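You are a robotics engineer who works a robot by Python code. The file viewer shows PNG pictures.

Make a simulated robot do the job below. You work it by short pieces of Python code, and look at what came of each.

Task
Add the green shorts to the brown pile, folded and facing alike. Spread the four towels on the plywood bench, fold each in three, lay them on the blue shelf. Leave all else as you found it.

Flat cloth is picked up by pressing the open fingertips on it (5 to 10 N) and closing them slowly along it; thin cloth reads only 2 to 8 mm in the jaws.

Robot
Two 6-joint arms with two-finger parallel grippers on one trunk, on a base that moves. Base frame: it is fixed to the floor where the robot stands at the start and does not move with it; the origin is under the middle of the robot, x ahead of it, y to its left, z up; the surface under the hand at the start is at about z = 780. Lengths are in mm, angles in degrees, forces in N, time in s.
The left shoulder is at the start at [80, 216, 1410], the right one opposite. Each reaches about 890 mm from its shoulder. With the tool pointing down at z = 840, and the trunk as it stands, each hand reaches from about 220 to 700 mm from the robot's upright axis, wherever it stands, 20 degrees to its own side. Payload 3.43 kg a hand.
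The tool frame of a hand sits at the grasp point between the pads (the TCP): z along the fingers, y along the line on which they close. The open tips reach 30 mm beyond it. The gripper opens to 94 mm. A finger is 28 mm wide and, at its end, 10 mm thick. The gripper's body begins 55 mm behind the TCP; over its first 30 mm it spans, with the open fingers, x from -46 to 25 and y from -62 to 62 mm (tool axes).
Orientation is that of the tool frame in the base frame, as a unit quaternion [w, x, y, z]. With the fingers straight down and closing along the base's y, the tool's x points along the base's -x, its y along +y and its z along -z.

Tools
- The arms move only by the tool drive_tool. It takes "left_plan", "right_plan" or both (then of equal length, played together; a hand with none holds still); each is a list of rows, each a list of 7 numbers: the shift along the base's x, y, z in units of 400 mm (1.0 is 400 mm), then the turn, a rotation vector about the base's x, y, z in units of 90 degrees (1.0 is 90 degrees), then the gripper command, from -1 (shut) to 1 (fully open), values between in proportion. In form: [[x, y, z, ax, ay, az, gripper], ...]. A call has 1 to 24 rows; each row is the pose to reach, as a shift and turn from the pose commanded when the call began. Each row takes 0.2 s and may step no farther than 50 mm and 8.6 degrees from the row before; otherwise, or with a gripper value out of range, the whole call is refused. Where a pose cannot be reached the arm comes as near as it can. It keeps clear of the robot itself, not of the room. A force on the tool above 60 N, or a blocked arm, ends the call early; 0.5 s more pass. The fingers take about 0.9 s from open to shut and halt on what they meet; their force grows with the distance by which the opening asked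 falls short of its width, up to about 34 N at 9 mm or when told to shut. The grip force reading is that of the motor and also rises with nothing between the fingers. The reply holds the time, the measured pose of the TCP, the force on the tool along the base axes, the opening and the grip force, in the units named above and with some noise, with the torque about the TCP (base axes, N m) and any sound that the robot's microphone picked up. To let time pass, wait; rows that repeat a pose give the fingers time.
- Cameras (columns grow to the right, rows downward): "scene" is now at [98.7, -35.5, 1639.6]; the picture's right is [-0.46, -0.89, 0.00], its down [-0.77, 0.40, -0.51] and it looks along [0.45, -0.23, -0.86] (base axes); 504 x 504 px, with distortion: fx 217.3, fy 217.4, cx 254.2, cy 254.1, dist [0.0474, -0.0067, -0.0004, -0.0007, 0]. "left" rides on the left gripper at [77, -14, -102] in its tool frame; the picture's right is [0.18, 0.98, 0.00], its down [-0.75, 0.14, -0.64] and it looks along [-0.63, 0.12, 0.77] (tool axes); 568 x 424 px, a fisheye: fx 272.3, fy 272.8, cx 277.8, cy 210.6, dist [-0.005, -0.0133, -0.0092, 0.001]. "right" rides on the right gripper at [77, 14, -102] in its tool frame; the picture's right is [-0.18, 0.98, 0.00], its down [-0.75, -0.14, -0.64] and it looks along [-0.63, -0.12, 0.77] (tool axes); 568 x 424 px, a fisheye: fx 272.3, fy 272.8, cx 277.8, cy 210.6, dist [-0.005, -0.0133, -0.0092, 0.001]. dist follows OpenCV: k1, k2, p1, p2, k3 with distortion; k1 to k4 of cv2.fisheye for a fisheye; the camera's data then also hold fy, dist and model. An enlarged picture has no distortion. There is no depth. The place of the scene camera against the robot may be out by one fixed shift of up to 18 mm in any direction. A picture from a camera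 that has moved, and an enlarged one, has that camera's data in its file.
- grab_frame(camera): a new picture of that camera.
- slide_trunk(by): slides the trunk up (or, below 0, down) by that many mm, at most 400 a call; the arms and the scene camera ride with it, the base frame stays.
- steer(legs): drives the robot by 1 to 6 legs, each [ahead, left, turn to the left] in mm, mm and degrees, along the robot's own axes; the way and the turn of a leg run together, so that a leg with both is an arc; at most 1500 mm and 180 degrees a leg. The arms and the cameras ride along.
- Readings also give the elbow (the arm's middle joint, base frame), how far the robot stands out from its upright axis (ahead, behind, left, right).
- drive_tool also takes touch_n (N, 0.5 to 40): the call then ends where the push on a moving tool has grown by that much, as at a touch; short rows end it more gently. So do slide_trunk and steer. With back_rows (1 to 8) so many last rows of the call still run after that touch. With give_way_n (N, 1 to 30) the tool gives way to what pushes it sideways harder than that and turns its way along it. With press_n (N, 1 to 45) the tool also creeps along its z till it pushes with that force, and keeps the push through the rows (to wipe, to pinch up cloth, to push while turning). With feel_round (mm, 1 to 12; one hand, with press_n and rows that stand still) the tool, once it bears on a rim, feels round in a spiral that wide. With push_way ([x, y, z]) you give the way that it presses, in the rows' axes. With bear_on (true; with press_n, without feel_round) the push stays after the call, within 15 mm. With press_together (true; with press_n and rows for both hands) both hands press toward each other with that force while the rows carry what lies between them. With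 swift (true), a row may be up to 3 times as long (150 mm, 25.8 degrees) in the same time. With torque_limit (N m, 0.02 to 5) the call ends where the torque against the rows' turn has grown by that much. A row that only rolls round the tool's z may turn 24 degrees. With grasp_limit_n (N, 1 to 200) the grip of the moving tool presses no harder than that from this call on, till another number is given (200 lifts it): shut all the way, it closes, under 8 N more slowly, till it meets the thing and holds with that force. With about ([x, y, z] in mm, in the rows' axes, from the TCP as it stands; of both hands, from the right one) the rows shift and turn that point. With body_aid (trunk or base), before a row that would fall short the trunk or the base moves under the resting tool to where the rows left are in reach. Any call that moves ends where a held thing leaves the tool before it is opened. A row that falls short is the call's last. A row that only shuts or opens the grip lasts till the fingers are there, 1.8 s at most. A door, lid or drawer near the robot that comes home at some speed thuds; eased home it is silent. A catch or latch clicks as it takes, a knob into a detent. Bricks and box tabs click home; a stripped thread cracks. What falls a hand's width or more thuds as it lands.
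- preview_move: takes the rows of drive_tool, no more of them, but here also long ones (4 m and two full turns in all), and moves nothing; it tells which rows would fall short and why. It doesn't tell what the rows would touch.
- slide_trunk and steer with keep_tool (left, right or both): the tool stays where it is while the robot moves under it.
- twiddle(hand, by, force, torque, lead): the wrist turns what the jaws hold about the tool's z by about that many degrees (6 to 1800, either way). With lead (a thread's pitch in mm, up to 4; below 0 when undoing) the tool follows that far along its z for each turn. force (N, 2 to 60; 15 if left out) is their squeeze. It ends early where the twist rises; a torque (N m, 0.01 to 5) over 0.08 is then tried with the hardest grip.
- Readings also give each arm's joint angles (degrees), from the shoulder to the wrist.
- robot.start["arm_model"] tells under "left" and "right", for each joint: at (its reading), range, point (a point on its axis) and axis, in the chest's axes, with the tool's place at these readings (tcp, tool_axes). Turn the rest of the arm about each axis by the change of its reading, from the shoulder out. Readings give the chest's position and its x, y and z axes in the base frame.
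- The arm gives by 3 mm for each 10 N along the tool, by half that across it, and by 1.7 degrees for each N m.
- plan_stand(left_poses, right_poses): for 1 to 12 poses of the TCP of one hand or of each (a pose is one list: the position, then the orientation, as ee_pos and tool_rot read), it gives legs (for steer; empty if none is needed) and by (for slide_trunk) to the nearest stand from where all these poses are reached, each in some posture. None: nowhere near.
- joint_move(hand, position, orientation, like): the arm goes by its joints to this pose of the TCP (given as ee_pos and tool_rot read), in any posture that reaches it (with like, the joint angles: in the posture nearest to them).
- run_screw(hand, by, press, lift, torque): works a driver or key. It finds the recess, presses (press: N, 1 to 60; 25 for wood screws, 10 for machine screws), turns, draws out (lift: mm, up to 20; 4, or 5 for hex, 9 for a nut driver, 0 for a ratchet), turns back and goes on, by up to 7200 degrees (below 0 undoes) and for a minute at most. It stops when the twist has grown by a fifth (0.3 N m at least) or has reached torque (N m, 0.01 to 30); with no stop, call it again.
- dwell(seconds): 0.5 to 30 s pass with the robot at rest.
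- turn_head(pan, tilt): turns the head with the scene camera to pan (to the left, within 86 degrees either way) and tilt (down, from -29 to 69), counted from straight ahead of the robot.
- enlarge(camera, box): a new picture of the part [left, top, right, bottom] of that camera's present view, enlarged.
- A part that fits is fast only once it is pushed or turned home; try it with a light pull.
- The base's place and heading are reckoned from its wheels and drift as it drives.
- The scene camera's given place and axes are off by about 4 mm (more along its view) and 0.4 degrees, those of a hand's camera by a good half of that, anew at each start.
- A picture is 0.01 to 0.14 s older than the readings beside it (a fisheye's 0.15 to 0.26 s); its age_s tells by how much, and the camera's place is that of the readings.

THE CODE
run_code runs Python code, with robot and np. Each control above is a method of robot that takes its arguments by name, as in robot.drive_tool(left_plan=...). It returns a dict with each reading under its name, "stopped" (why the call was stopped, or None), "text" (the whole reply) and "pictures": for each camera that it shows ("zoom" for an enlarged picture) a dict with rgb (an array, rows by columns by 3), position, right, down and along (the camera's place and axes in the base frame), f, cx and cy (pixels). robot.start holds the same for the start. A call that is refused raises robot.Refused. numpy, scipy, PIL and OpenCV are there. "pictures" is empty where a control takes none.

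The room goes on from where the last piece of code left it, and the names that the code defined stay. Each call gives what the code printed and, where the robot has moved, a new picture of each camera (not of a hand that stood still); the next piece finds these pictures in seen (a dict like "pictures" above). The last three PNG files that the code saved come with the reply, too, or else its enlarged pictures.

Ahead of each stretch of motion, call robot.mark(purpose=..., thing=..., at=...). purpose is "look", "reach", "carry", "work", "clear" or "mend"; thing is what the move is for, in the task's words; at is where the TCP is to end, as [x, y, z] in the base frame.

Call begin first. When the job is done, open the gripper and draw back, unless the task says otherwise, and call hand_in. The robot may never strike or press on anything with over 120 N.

Request:
begin()

```text
The code runs in /workdir/runs/start0.
time: 0.0
left_ee_pos: [455.7, 67.9, 957.0]
left_tool_rot: [0.001, -0.001, 1.0, -0.001]
left_wrist_force: [0.0, 0.0, 0.0]
left_ft_torque: [0.0, 0.0, 0.0]
left_width: 94.1
left_finger_force: 0.1
left_joint angles: [-21.4, 10.1, 0.0, 105.2, 0.1, -115.2, 21.5]
left_elbow: [173.0, 179.0, 1060.0]
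right_ee_pos: [377.5, -311.1, 892.3]
right_tool_rot: [0.0, 0.0, 1.0, 0.0]
right_wrist_force: [0.0, 0.0, 0.0]
right_ft_torque: [0.0, 0.0, 0.0]
right_width: 94.1
right_finger_force: 0.1
right_joint angles: [17.8, -6.3, 0.0, 112.3, 0.0, -106.0, -17.8]
right_elbow: [77.0, -215.0, 1046.0]
trunk travel left (down, up): [-742.0, 98.0]
robot x, y, heading: [-2.6, -1.9, -0.0]
stands out: [510.0, 330.0, 310.0, 370.0]
chest position: [0.2, -0.1, 1409.9]
chest axes: [[1.0, 0.0, -0.0002], [0.0, 1.0, 0.0], [0.0002, 0.0, 1.0]]
head pan, tilt: [-27.3, 59.5]
at 0 s; pictures: scene, right, left
```

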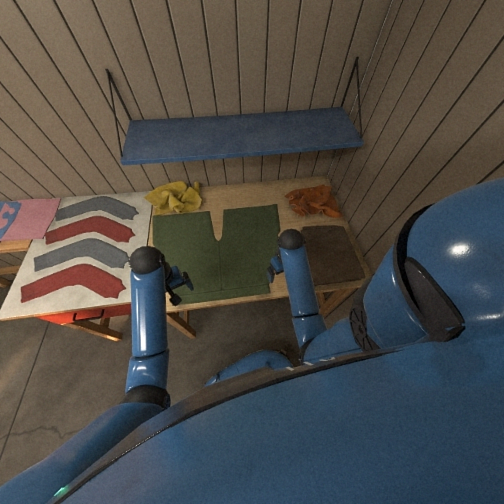

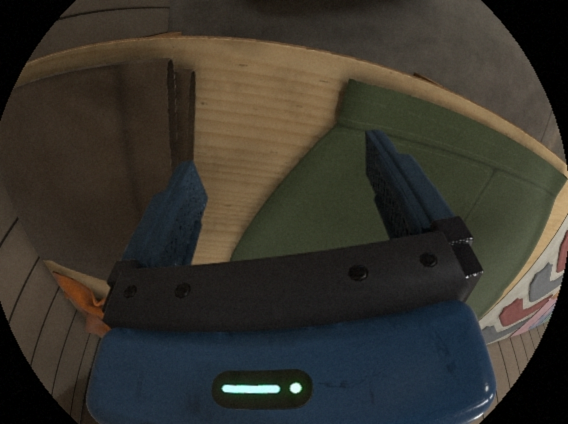

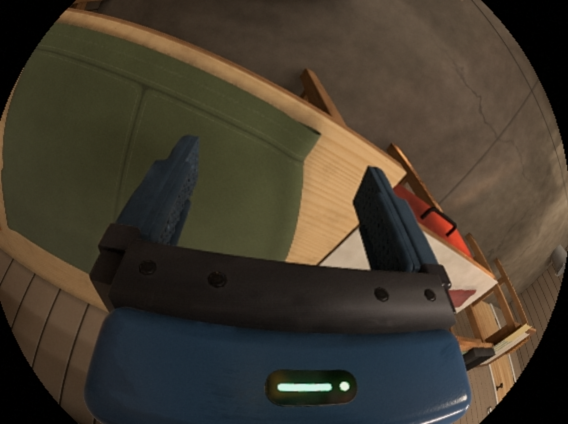

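```python
import json
print(robot.start.keys())
for k,v in robot.start.items():
    if k not in('pictures',): print(k, v if k!='text' else '')
p=robot.start['pictures']['scene']
print({k:v for k,v in p.items() if k!='rgb'})
a=robot.enlarge(camera='scene',box=[130,150,390,330])
b=robot.enlarge(camera='scene',box=[0,150,200,350])
c=robot.enlarge(camera='scene',box=[270,170,390,300])
print({k:(v if k!='rgb' else v.shape) for k,v in c['pictures']['zoom'].items()})
```

```text
dict_keys(['stopped', 'text', 'time', 'left_ee_pos', 'left_tool_rot', 'left_wrist_force', 'left_ft_torque', 'left_width', 'left_finger_force', 'left_joint angles', 'left_elbow', 'right_ee_pos', 'right_tool_rot', 'right_wrist_force', 'right_ft_torque', 'right_width', 'right_finger_force', 'right_joint angles', 'right_elbow', 'trunk travel left (down, up)', 'robot x, y, heading', 'stands out', 'chest position', 'chest axes', 'head pan, tilt', 'pictures', 'arm_model'])
stopped None
text 
time 0.0
left_ee_pos [455.7, 67.9, 957.0]
left_tool_rot [0.001, -0.001, 1.0, -0.001]
left_wrist_force [0.0, 0.0, 0.0]
left_ft_torque [0.0, 0.0, 0.0]
left_width 94.1
left_finger_force 0.1
left_joint angles [-21.4, 10.1, 0.0, 105.2, 0.1, -115.2, 21.5]
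left_elbow [173.0, 179.0, 1060.0]
right_ee_pos [377.5, -311.1, 892.3]
right_tool_rot [0.0, 0.0, 1.0, 0.0]
right_wrist_force [0.0, 0.0, 0.0]
right_ft_torque [0.0, 0.0, 0.0]
right_width 94.1
right_finger_force 0.1
right_joint angles [17.8, -6.3, 0.0, 112.3, 0.0, -106.0, -17.8]
right_elbow [77.0, -215.0, 1046.0]
trunk travel left (down, up) [-742.0, 98.0]
robot x, y, heading [-2.6, -1.9, -0.0]
stands out [510.0, 330.0, 310.0, 370.0]
chest position [0.2, -0.1, 1409.9]
chest axes [[1.0, 0.0, -0.0002], [0.0, 1.0, 0.0], [0.0002, 0.0, 1.0]]
head pan, tilt [-27.3, 59.5]
arm_model {'left': {'at': [-21.45, 10.12, 0.0, 105.21, 0.07, -115.18, 21.55], 'range': [[-107.0, 107.0], [-66.0, 124.0], [0.0, 0.0], [2.0, 147.0], [-164.0, 164.0], [-115.0, 115.0], [-172.0, 172.0]], 'point': [[79.7, 215.7, 102.1], [79.8, 215.7, 0.2], [97.6, 208.7, -106.8], [173.0, 179.1, -350.1], [273.2, 139.7, -340.0], [454.9, 68.3, -247.6], [455.0, 68.2, -317.6]], 'axis': [[-0.0002, 0.0, 1.0], [-0.3656, -0.9308, 0.0], [0.0, 0.0, 0.0], [-0.3656, -0.9308, 0.0], [-0.8412, 0.3304, -0.428], [-0.3661, -0.9306, 0.001], [-0.0022, 0.002, 1.0]], 'slides': [False, False, False, False, False, False, False], 'tcp': [455.3, 67.9, -452.6], 'tool_axes': [[-1.0, -0.0012, -0.0022], [-0.0012, 1.0, -0.002], [0.0022, -0.002, -1.0]]}, 'right': {'at': [17.8, -6.33, 0.0, 112.29, 0.0, -105.97, -17.77], 'range': [[-107.0, 107.0], [-66.0, 124.0], [0.0, 0.0], [2.0, 147.0], [-164.0, 164.0], [-115.0, 115.0], [-172.0, 172.0]], 'point': [[79.7, -215.6, 102.1], [79.8, -215.6, 0.2], [68.4, -211.9, -107.8], [76.8, -214.6, -364.1], [179.5, -247.6, -371.7], [377.2, -311.0, -312.3], [377.2, -311.0, -382.3]], 'axis': [[0.0002, 0.0, -1.0], [-0.3056, -0.9522, 0.0], [0.0, 0.0, 0.0], [-0.3056, -0.9522, 0.0], [0.9154, -0.2938, 0.2751], [-0.3056, -0.9522,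 0.0], [0.0, 0.0, -1.0]], 'slides': [False, False, False, False, False, False, False], 'tcp': [377.2, -311.0, -517.3], 'tool_axes': [[-1.0, 0.0004, 0.0], [0.0004, 1.0, 0.0], [0.0, 0.0, -1.0]]}}
{'position': array([  98.7,  -35.5, 1639.6]), 'right': array([-0.459 , -0.8884,  0.    ]), 'down': array([-0.7654,  0.3954, -0.5077]), 'along': array([ 0.451 , -0.2331, -0.8615]), 'f': 217.3, 'cx': 254.2, 'cy': 254.1, 'fy': 217.4, 'dist': array([ 0.0474, -0.0067, -0.0004, -0.0007,  0.    ]), 'model': 'radial', 'age_s': 0.086}
{'position': array([  98.7,  -35.5, 1639.6]), 'right': array([-0.459 , -0.8884,  0.    ]), 'down': array([-0.7654,  0.3954, -0.5077]), 'along': array([ 0.451 , -0.2331, -0.8615]), 'f': 847.2, 'cx': -39.3, 'cy': 325.2, 'age_s': 0.086, 'rgb': (504, 504, 3)}
at 0 s; pictures: 002_zoom.png, 003_zoom.png, 004_zoom.png
```

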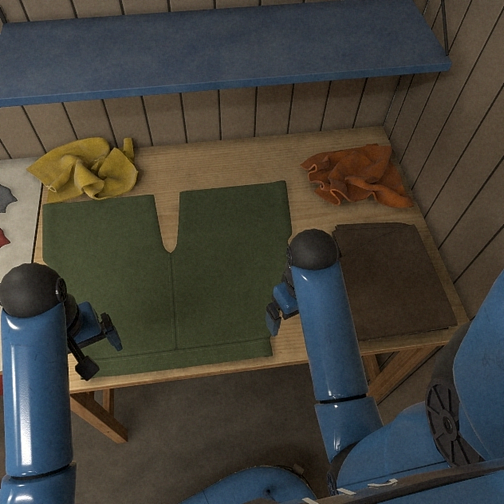

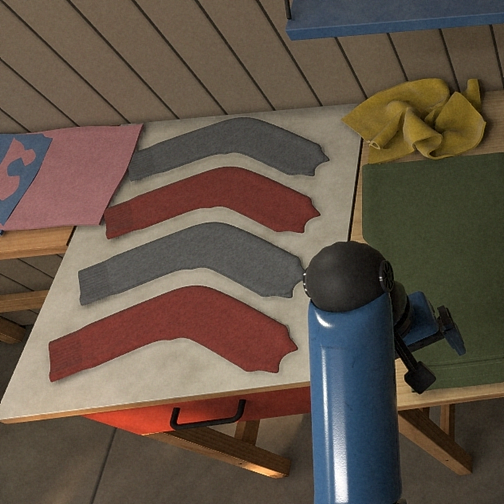

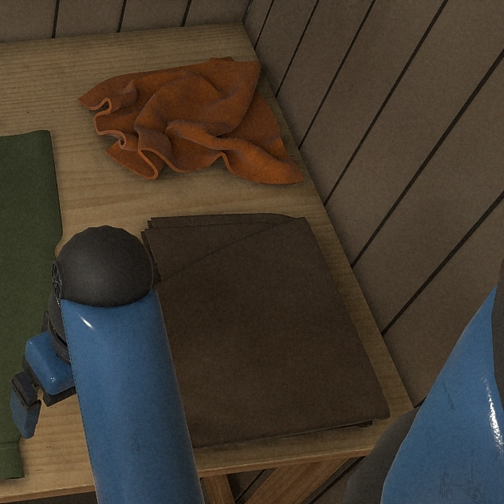

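```python
import cv2
from PIL import Image
from scipy.spatial.transform import Rotation as Rot
def proj(cam,P):
    P=np.asarray(P,float); d=P-cam['position']
    X=d@cam['right'];Y=d@cam['down'];Z=d@cam['along']
    f=cam['f'];fy=cam.get('fy',f)
    dist=cam.get('dist',None)
    if dist is None:
        return np.stack([cam['cx']+f*X/Z,cam['cy']+fy*Y/Z],-1),Z
    if cam.get('model')=='radial':
        x=X/Z;y=Y/Z;r2=x*x+y*y;k1,k2,p1,p2,k3=dist
        s=1+k1*r2+k2*r2**2+k3*r2**3
        xd=x*s+2*p1*x*y+p2*(r2+2*x*x);yd=y*s+p1*(r2+2*y*y)+2*p2*x*y
        Z=np.where(r2>4.5,-1,Z)
        return np.stack([cam['cx']+f*xd,cam['cy']+fy*yd],-1),Z
    r=np.hypot(X,Y)+1e-9;th=np.arctan2(r,Z);k=dist
    td=th*(1+k[0]*th**2+k[1]*th**4+k[2]*th**6+k[3]*th**8)
    return np.stack([cam['cx']+f*td*X/r,cam['cy']+fy*td*Y/r],-1),np.where(th<1.35,1,-1)
def ray(cam,uv):
    u,v=uv;f=cam['f'];fy=cam.get('fy',f);dist=cam.get('dist',None)
    if dist is None: x,y=(u-cam['cx'])/f,(v-cam['cy'])/fy
    else:
        K=np.array([[f,0,cam['cx']],[0,fy,cam['cy']],[0,0,1.]])
        pt=np.array([[[u,v]]],float)
        if cam.get('model')=='radial':
            x,y=cv2.undistortPointsIter(pt,K,np.array(dist),None,None,(3,100,1e-9))[0,0]
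        else: x,y=cv2.fisheye.undistortPoints(pt,K,np.array(dist[:4]))[0,0]
    d=x*cam['right']+y*cam['down']+cam['along'];return d/np.linalg.norm(d)
def hit(cam,uv,z):
    d=ray(cam,uv);return cam['position']+d*(z-cam['position'][2])/d[2]
def tri(obs):
    A=np.zeros((3,3));b=np.zeros(3)
    for c,uv in obs:
        d=ray(c,uv);M=np.eye(3)-np.outer(d,d);A+=M;b+=M@c['position']
    P=np.linalg.solve(A,b)
    return P,[round(float(np.linalg.norm(np.cross(P-c['position'],ray(c,uv)))),1) for c,uv in obs]
S0=robot.start['pictures']['scene'];R0=robot.start['pictures']['right'];L0=robot.start['pictures']['left']
robot.mark(purpose='look',thing='towels',at=[455.7,67.9,957.0])
r=robot.turn_head(pan=35,tilt=42)
print(r['text'])
```

```text
time: 1.7
left_ee_pos: [455.7, 67.9, 957.0]
left_tool_rot: [0.001, -0.001, 1.0, -0.001]
left_wrist_force: [0.0, 0.1, -0.1]
left_ft_torque: [0.01, -0.02, 0.0]
left_width: 94.1
left_finger_force: 0.1
left_joint angles: [-21.4, 10.1, 0.0, 105.2, 0.1, -115.2, 21.5]
left_elbow: [173.0, 179.0, 1060.0]
right_ee_pos: [377.5, -311.1, 892.3]
right_tool_rot: [0.0, 0.0, 1.0, 0.0]
right_wrist_force: [0.1, 0.1, 0.1]
right_ft_torque: [-0.01, 0.01, 0.01]
right_width: 94.1
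right_finger_force: 0.0
right_joint angles: [17.8, -6.3, 0.0, 112.3, 0.0, -106.0, -17.8]
right_elbow: [77.0, -215.0, 1046.0]
trunk travel left (down, up): [-742.0, 98.0]
robot x, y, heading: [-2.6, -1.9, -0.0]
stands out: [510.0, 330.0, 310.0, 370.0]
chest position: [0.2, -0.0, 1409.9]
chest axes: [[1.0, 0.0, -0.0002], [0.0, 1.0, 0.0], [0.0002, 0.0, 1.0]]
head pan, tilt: [35.0, 41.9]
at 2 s; pictures: scene
```

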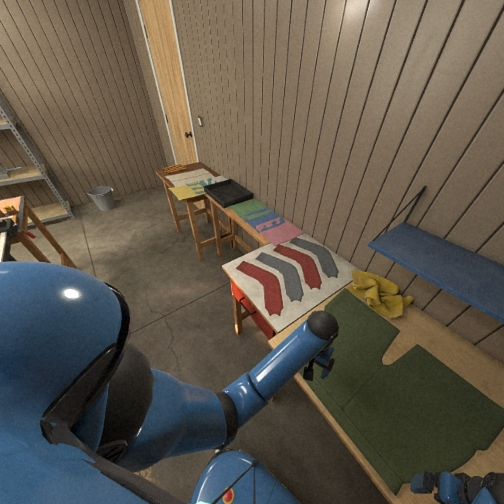

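```python
S1=seen['scene']
a=robot.enlarge(camera='scene',box=[150,150,250,220])
b=robot.enlarge(camera='scene',box=[210,180,320,260])
c=robot.enlarge(camera='scene',box=[0,130,130,260])
```

```text
at 2 s; pictures: 007_zoom.png, 008_zoom.png, 009_zoom.png
```

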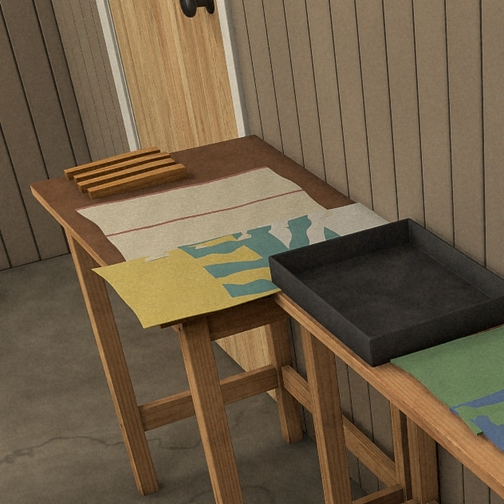

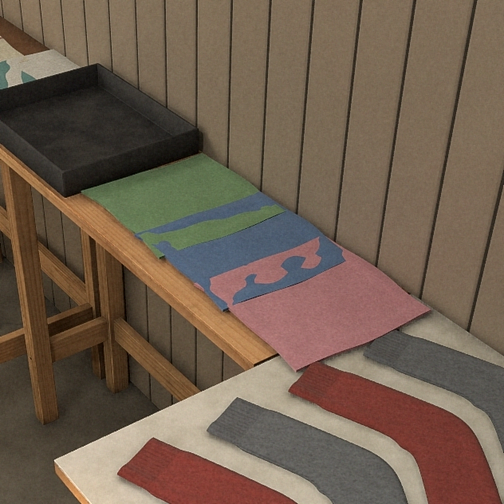

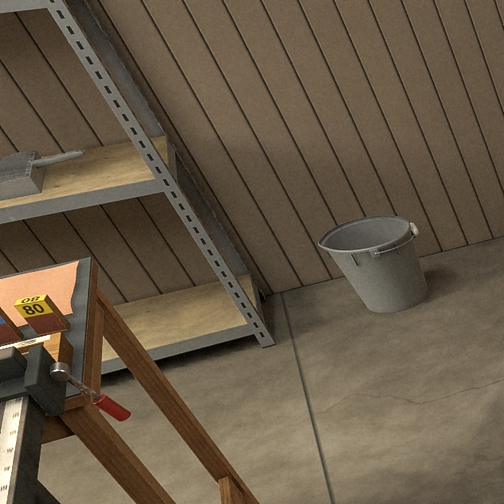

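```python
a=robot.enlarge(camera='scene',box=[340,255,425,330])
Image.fromarray(a['pictures']['zoom']['rgb']).resize((1008,1008),Image.LANCZOS).save('a.png')
r=robot.turn_head(pan=86,tilt=25)
S2=robot.grab_frame(camera='scene')['pictures']['scene']
Image.fromarray(S2['rgb']).resize((1008,1008),Image.LANCZOS).save('b.png')
```

```text
at 3 s; pictures: scene, a.png, b.png
```

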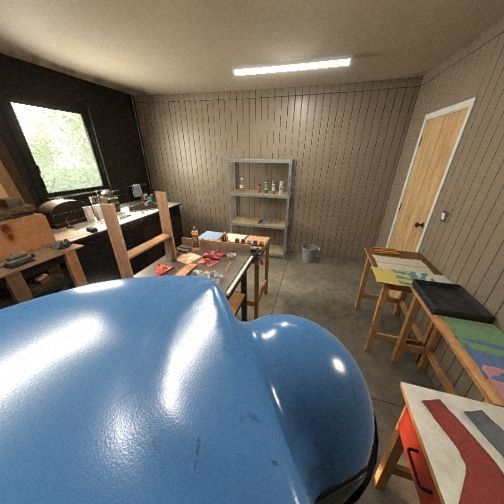

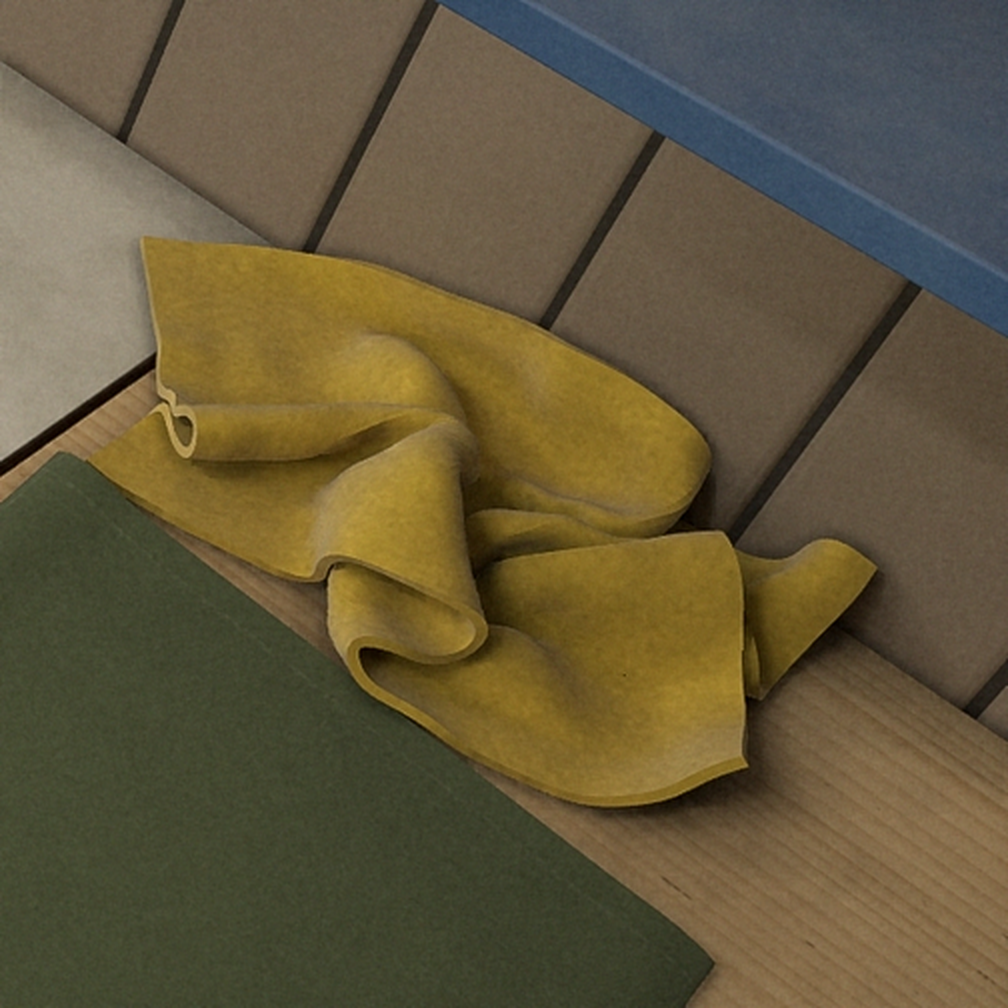

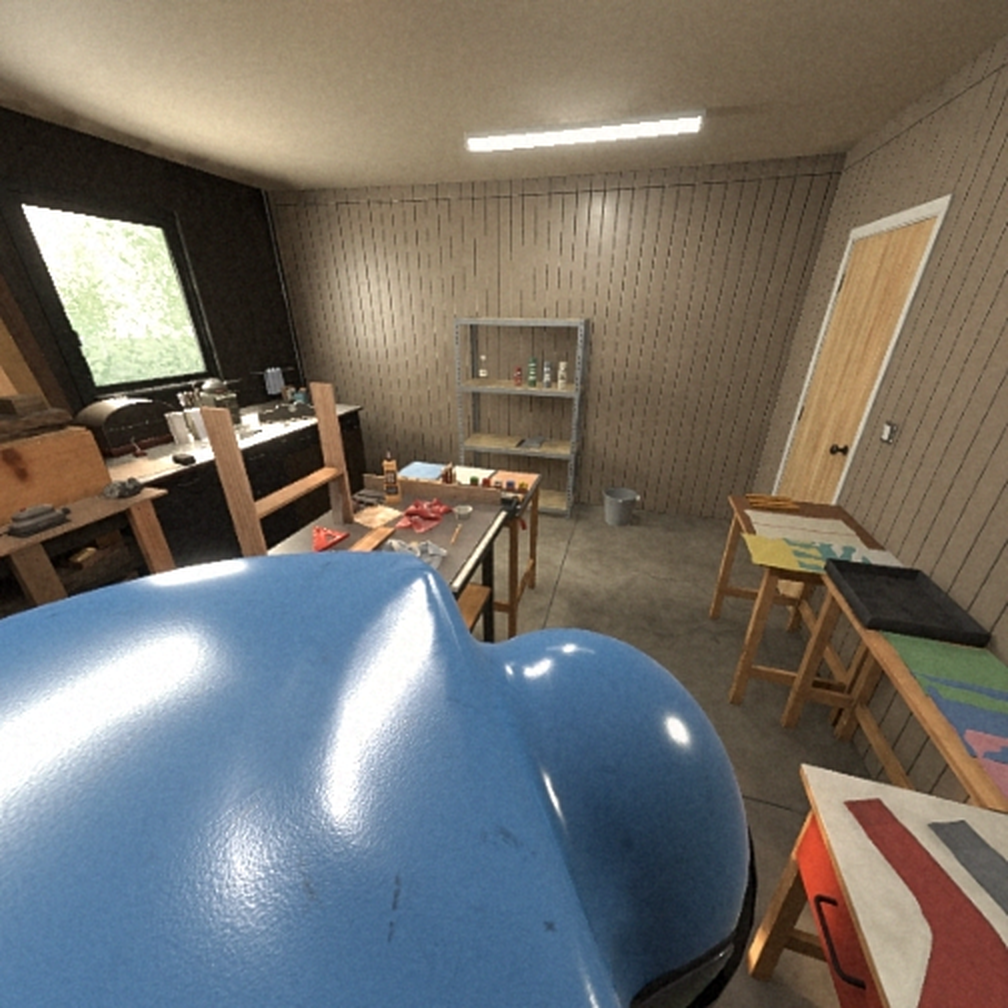

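```python
a=robot.enlarge(camera='scene',box=[145,215,275,300])
Image.fromarray(a['pictures']['zoom']['rgb']).resize((1008,1008),Image.LANCZOS).save('a.png')
a=robot.enlarge(camera='scene',box=[170,235,245,295])
Image.fromarray(a['pictures']['zoom']['rgb']).resize((1008,1008),Image.LANCZOS).save('b.png')
a=robot.enlarge(camera='scene',box=[0,170,180,300])
Image.fromarray(a['pictures']['zoom']['rgb']).resize((1008,1008),Image.LANCZOS).save('c.png')
```

```text
at 3 s; pictures: a.png, b.png, c.png
```

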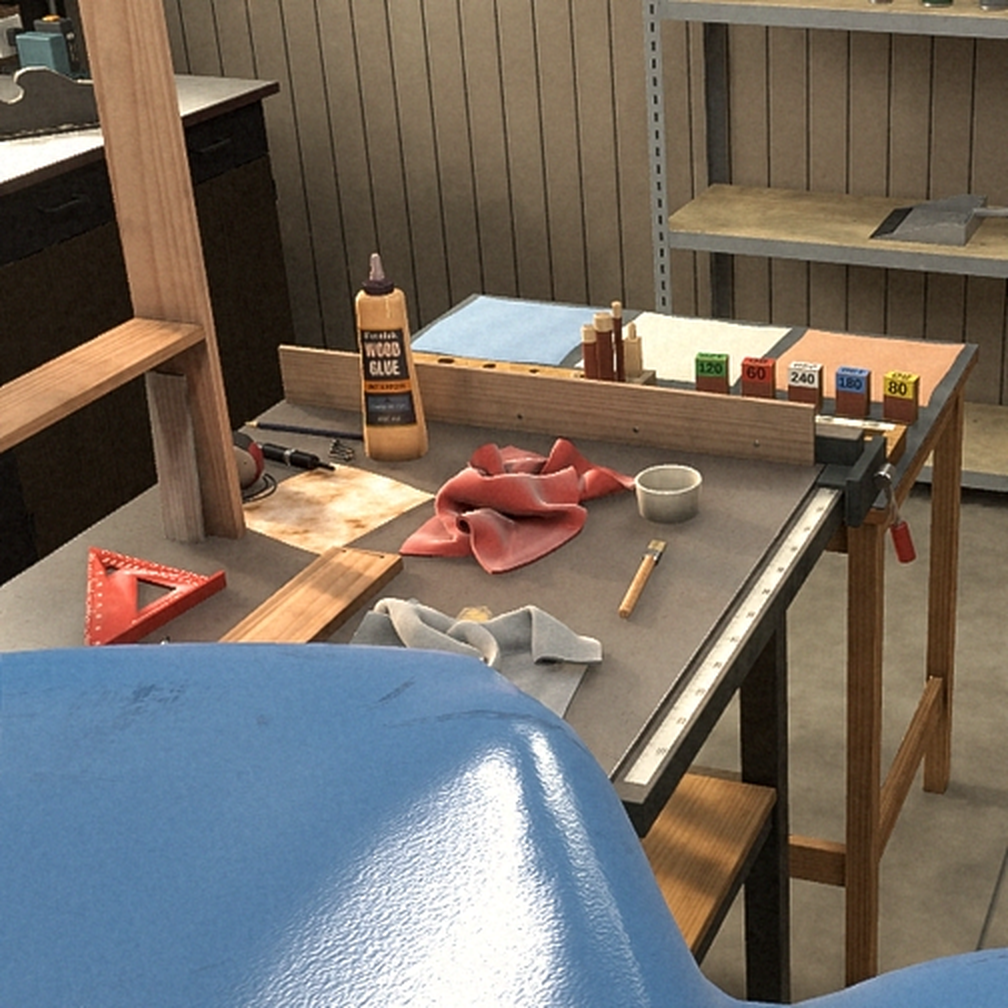

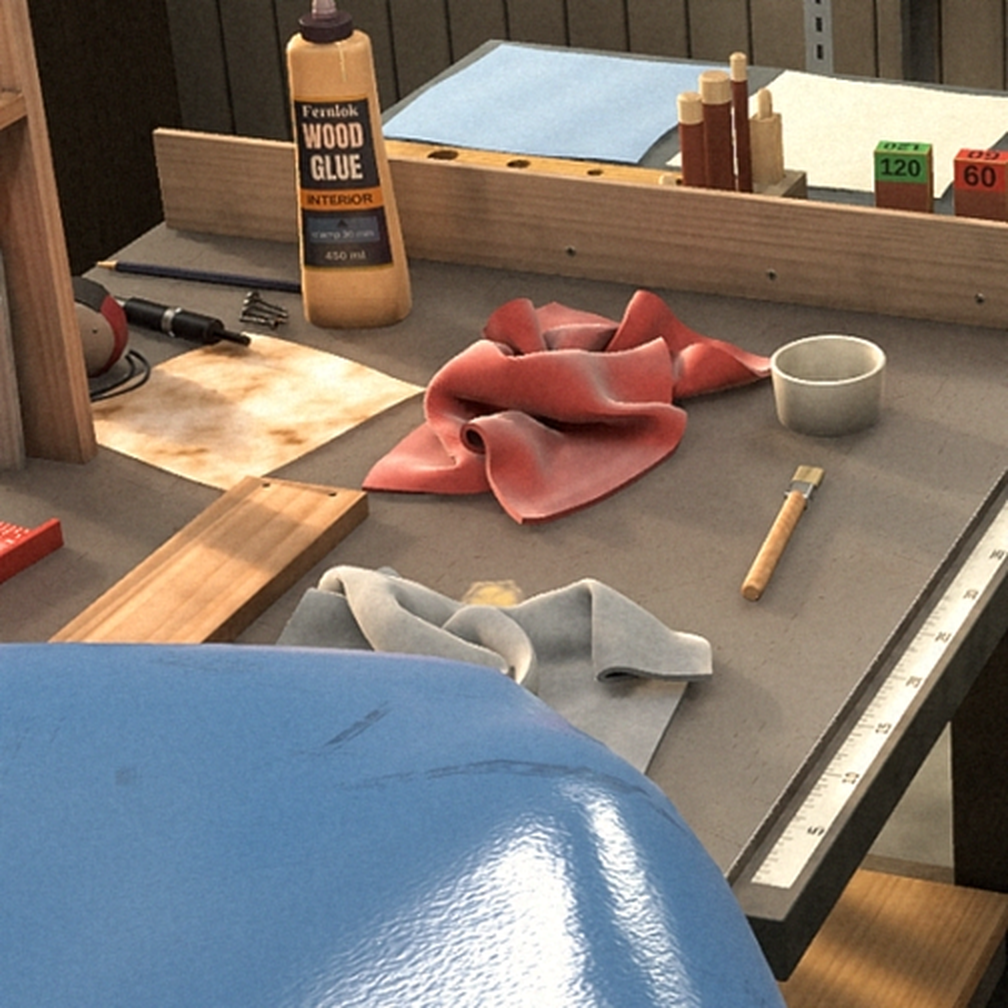

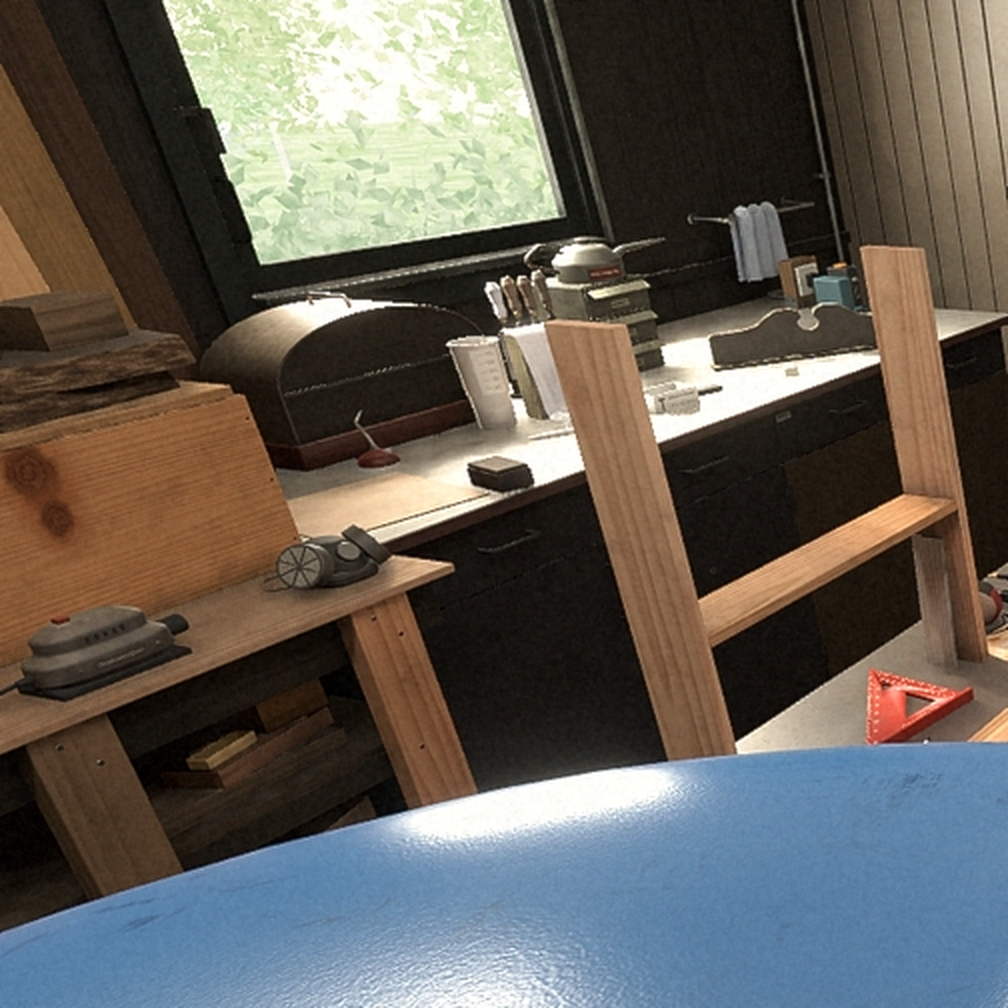

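```python
r=robot.turn_head(pan=-86,tilt=25)
S3=robot.grab_frame(camera='scene')['pictures']['scene']
Image.fromarray(S3['rgb']).resize((1008,1008),Image.LANCZOS).save('b.png')
r=robot.turn_head(pan=-25,tilt=52)
```

```text
at 8 s; pictures: scene, b.png
```

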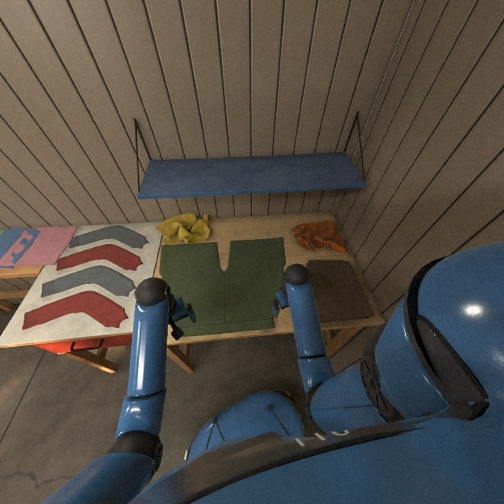

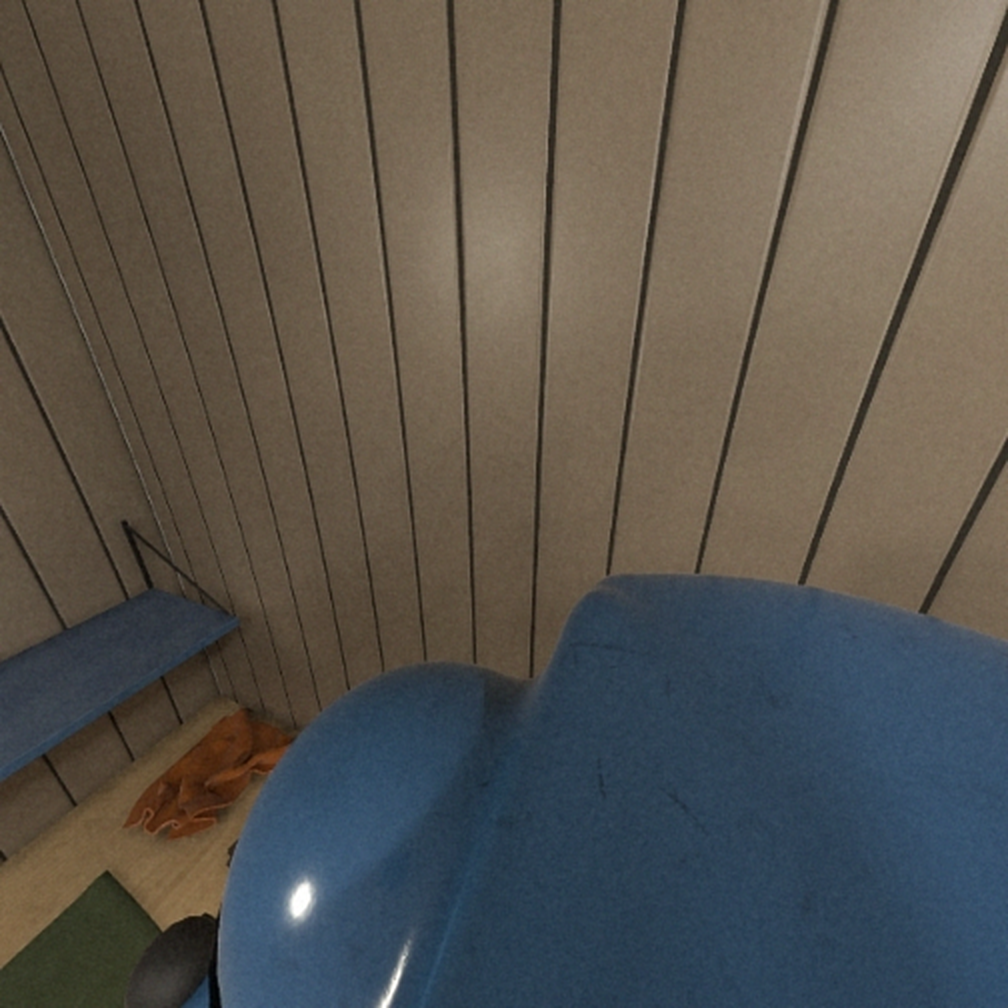

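```python
from PIL import ImageDraw
def warp(cam,Pgrid):
    uv,Z=proj(cam,Pgrid)
    h,w=cam['rgb'].shape[:2]
    ok=(Z>0)&(uv[...,0]>=0)&(uv[...,0]<=w-1)&(uv[...,1]>=0)&(uv[...,1]<=h-1)
    im=cv2.remap(cam['rgb'],uv[...,0].astype(np.float32),uv[...,1].astype(np.float32),cv2.INTER_CUBIC)
    return im,ok
class Fr:
    "planar frame: u to the robot's right along the bench, v away from it"
    def __init__(s,o,ang):
        s.o=np.array(o,float);s.ang=ang;a=np.radians(ang)
        s.v=np.array([np.cos(a),np.sin(a),0]);s.u=np.array([np.sin(a),-np.cos(a),0])
    def w(s,u,v,z): 
        return s.o+np.asarray(u,float)[...,None]*s.u+np.asarray(v,float)[...,None]*s.v+np.asarray(z,float)[...,None]*np.array([0,0,1.])
    def l(s,P):
        d=np.asarray(P)-s.o;return np.stack([d@s.u,d@s.v,d[...,2]],-1)
def ortho(cams,F,u0,u1,v0,v1,z,sc=1.0,name=None,gain=1.0,grid=50,pts=None):
    us=u0+np.arange(int((u1-u0)*sc))/sc;vs=v1-np.arange(int((v1-v0)*sc))/sc
    U,V=np.meshgrid(us,vs);P=F.w(U,V,np.full_like(U,z))
    out=np.zeros(U.shape+(3,),np.uint8)
    for c in cams:
        im,ok=warp(c,P);out[ok]=im[ok]
    out=np.clip(255*(out/255.)**(1/gain),0,255).astype(np.uint8)
    raw=out.copy()
    if name:
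        I=Image.fromarray(out);D=ImageDraw.Draw(I)
        for u in range(int(np.ceil(u0/grid))*grid,int(u1),grid):
            x=(u-u0)*sc;D.text((x+2,2),str(u),fill=(255,255,0))
            for v in range(int(np.ceil(v0/grid))*grid,int(v1),grid):
                y=(v1-v)*sc;D.line([x-3,y,x+3,y],fill=(255,255,255));D.line([x,y-3,x,y+3],fill=(255,255,255))
        for v in range(int(np.ceil(v0/grid))*grid,int(v1),grid):
            D.text((2,(v1-v)*sc+2),str(v),fill=(0,255,255))
        if pts is not None:
            for p in pts:
                x=(p[0]-u0)*sc;y=(v1-p[1])*sc;D.ellipse([x-3,y-3,x+3,y+3],outline=(255,0,255))
        I.save(name)
    return raw
def tiles(F,u0,u1,v0,v1,z,size=110,camera='scene'):
    cam=robot.grab_frame(camera=camera)['pictures'][camera]
    U,V=np.meshgrid(np.linspace(u0,u1,12),np.linspace(v0,v1,12))
    uv,Z=proj(cam,F.w(U,V,np.full_like(U,z)));uv=uv[Z>0]
    h,w=cam['rgb'].shape[:2]
    lo=np.maximum(uv.min(0)-4,0);hi=np.minimum(uv.max(0)+4,[w,h])
    out=[cam]
    n=np.maximum(np.ceil((hi-lo)/(size*0.85)).astype(int),1)
    for i in range(n[0]):
        for j in range(n[1]):
            c=lo+(hi-lo)*(np.array([i,j])+.5)/n
            c=np.clip(c,size/2,np.array([w,h])-size/2)
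            out.append(robot.enlarge(camera=camera,box=[int(c[0]-size/2),int(c[1]-size/2),int(c[0]+size/2),int(c[1]+size/2)])['pictures']['zoom'])
    return out
F0=Fr([0,0,0],0)
S4=seen['scene']
for uv in [(0,346),(384,320),(336,213),(158,221),(160,333)]:
    print(uv,hit(S4,uv,780).round())
T=tiles(F0,-400,900,0,1000,780)
print(len(T))
ortho(T,F0,-500,900,-100,1050,780,0.75,'a.png',gain=1.4,grid=100);
```

```text
(0, 346) [732. 702. 780.]
(384, 320) [ 197. -658.  780.]
(336, 213) [ 802. -894.  780.]
(158, 221) [1176.   71.  780.]
(160, 333) [527. 175. 780.]
21
at 8 s; pictures: a.png
```

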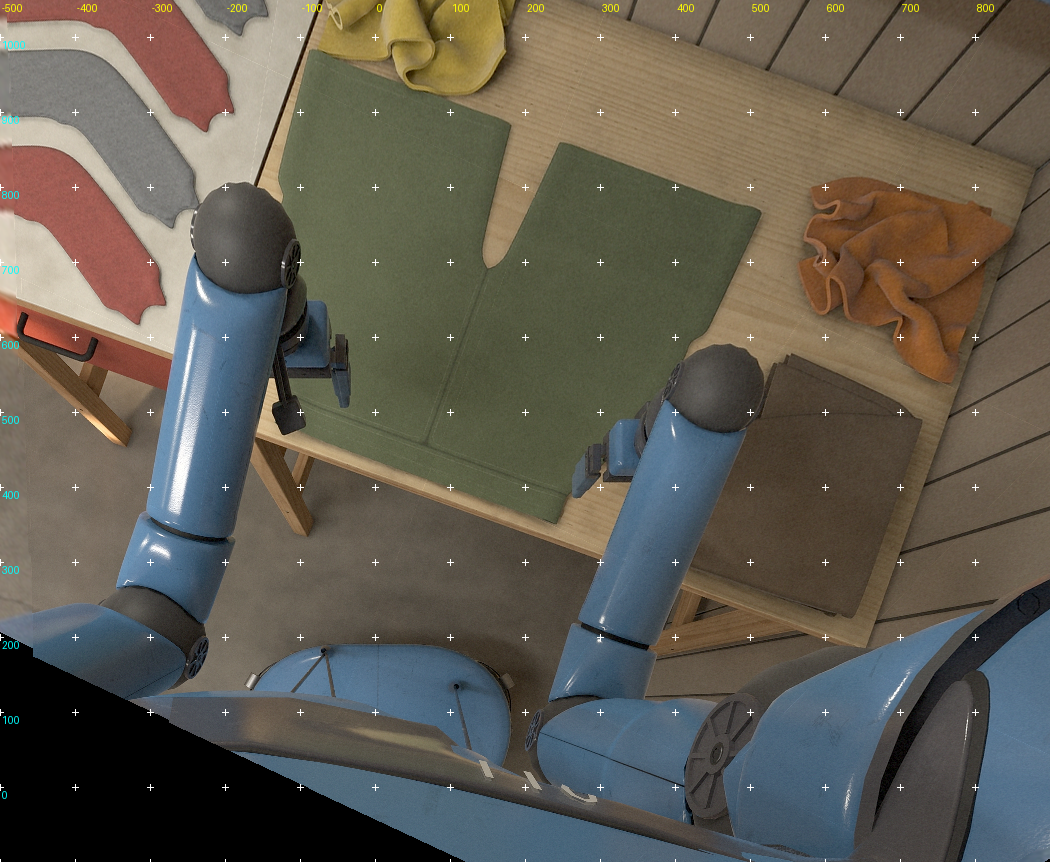

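```python
FB=Fr([0,0,0],-19.1)
ortho(T,FB,-420,650,330,1150,780,1.0,'a.png',gain=1.4,grid=50);
Tb=tiles(FB,250,560,380,760,790,size=70)
ortho(Tb,FB,230,580,370,780,790,2.5,'b.png',gain=2.0,grid=50);
ortho([R0],FB,130,580,370,780,790,2.0,'c.png',gain=2.0,grid=50);
```

```text
at 8 s; pictures: a.png, b.png, c.png
```

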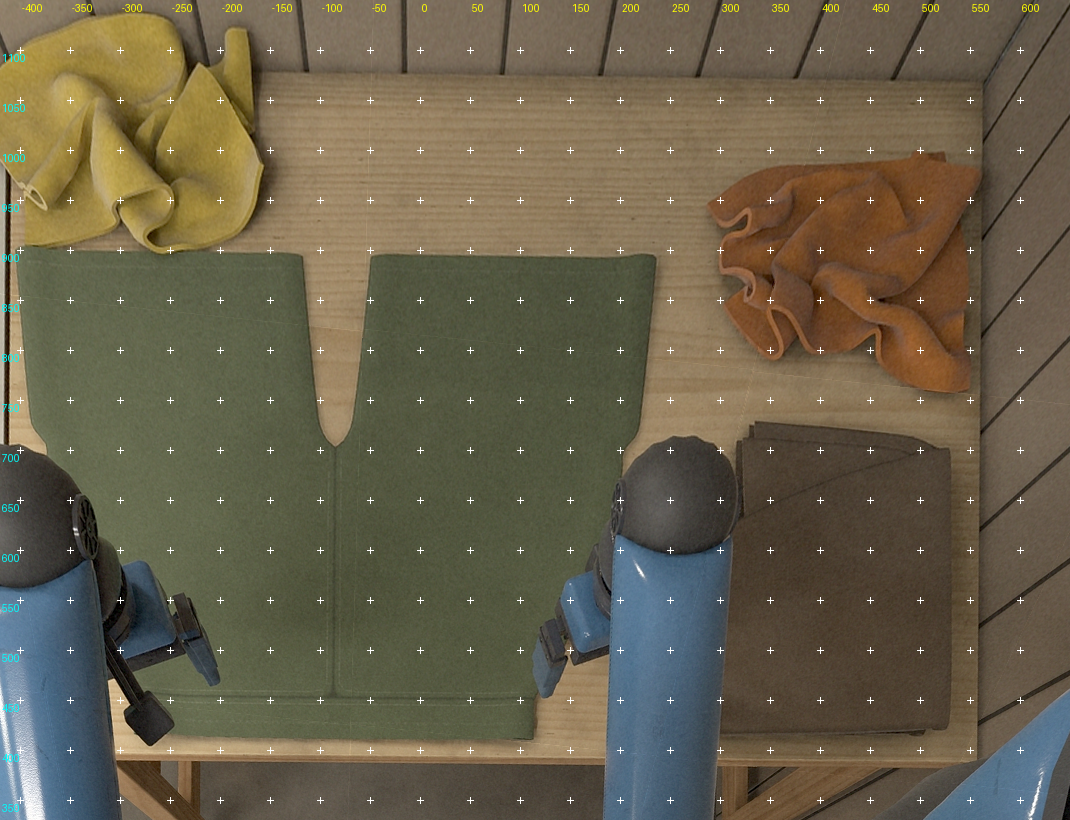

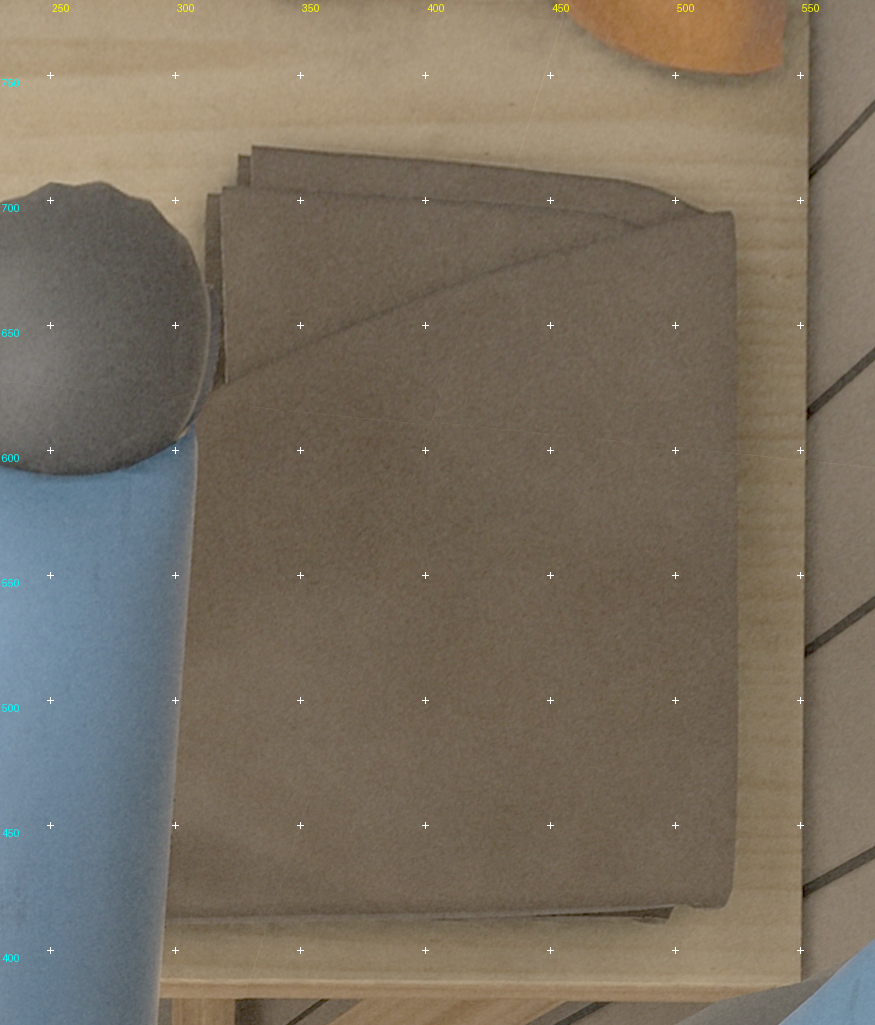

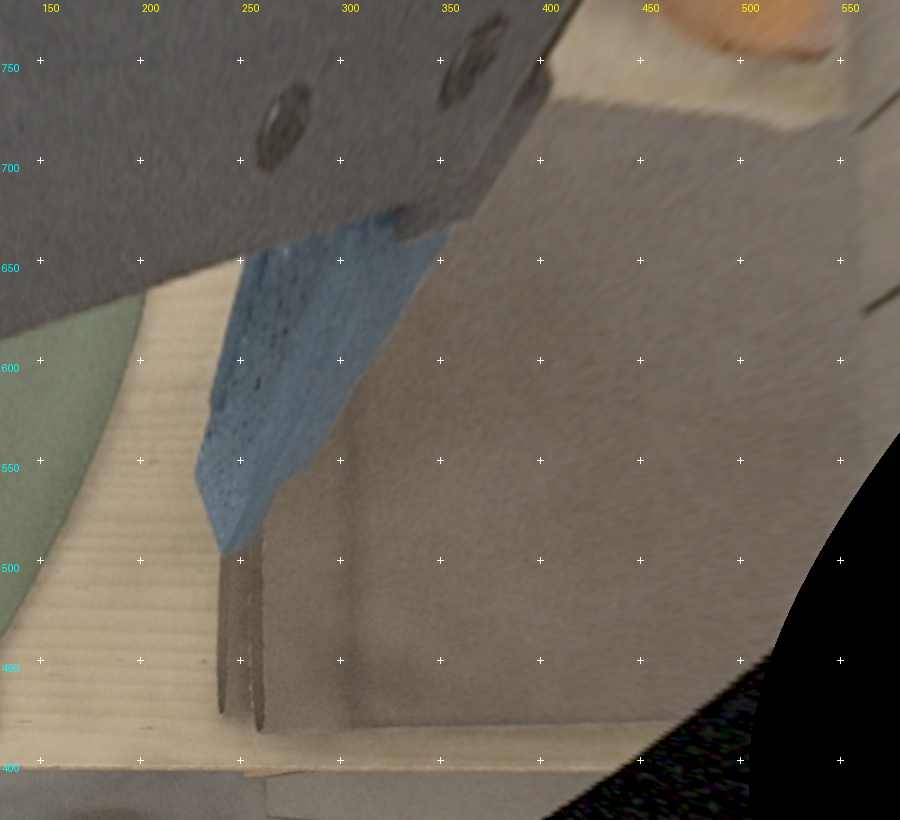

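```python
def zoom(camera,box,name,gain=1.0,size=1008):
    z=robot.enlarge(camera=camera,box=[int(b) for b in box])['pictures']['zoom']
    im=np.clip(255*(z['rgb']/255.)**(1/gain),0,255).astype(np.uint8)
    h,w=im.shape[:2];k=size/max(h,w)
    Image.fromarray(im).resize((int(w*k),int(h*k)),Image.LANCZOS).save(name)
    z['k']=k
    return z
z=zoom('right',[100,40,240,180],'a.png',2.0)
z=zoom('right',[0,40,240,300],'b.png',2.0)
z=zoom('scene',[300,250,385,335],'c.png',2.2)
```

```text
at 8 s; pictures: a.png, b.png, c.png
```

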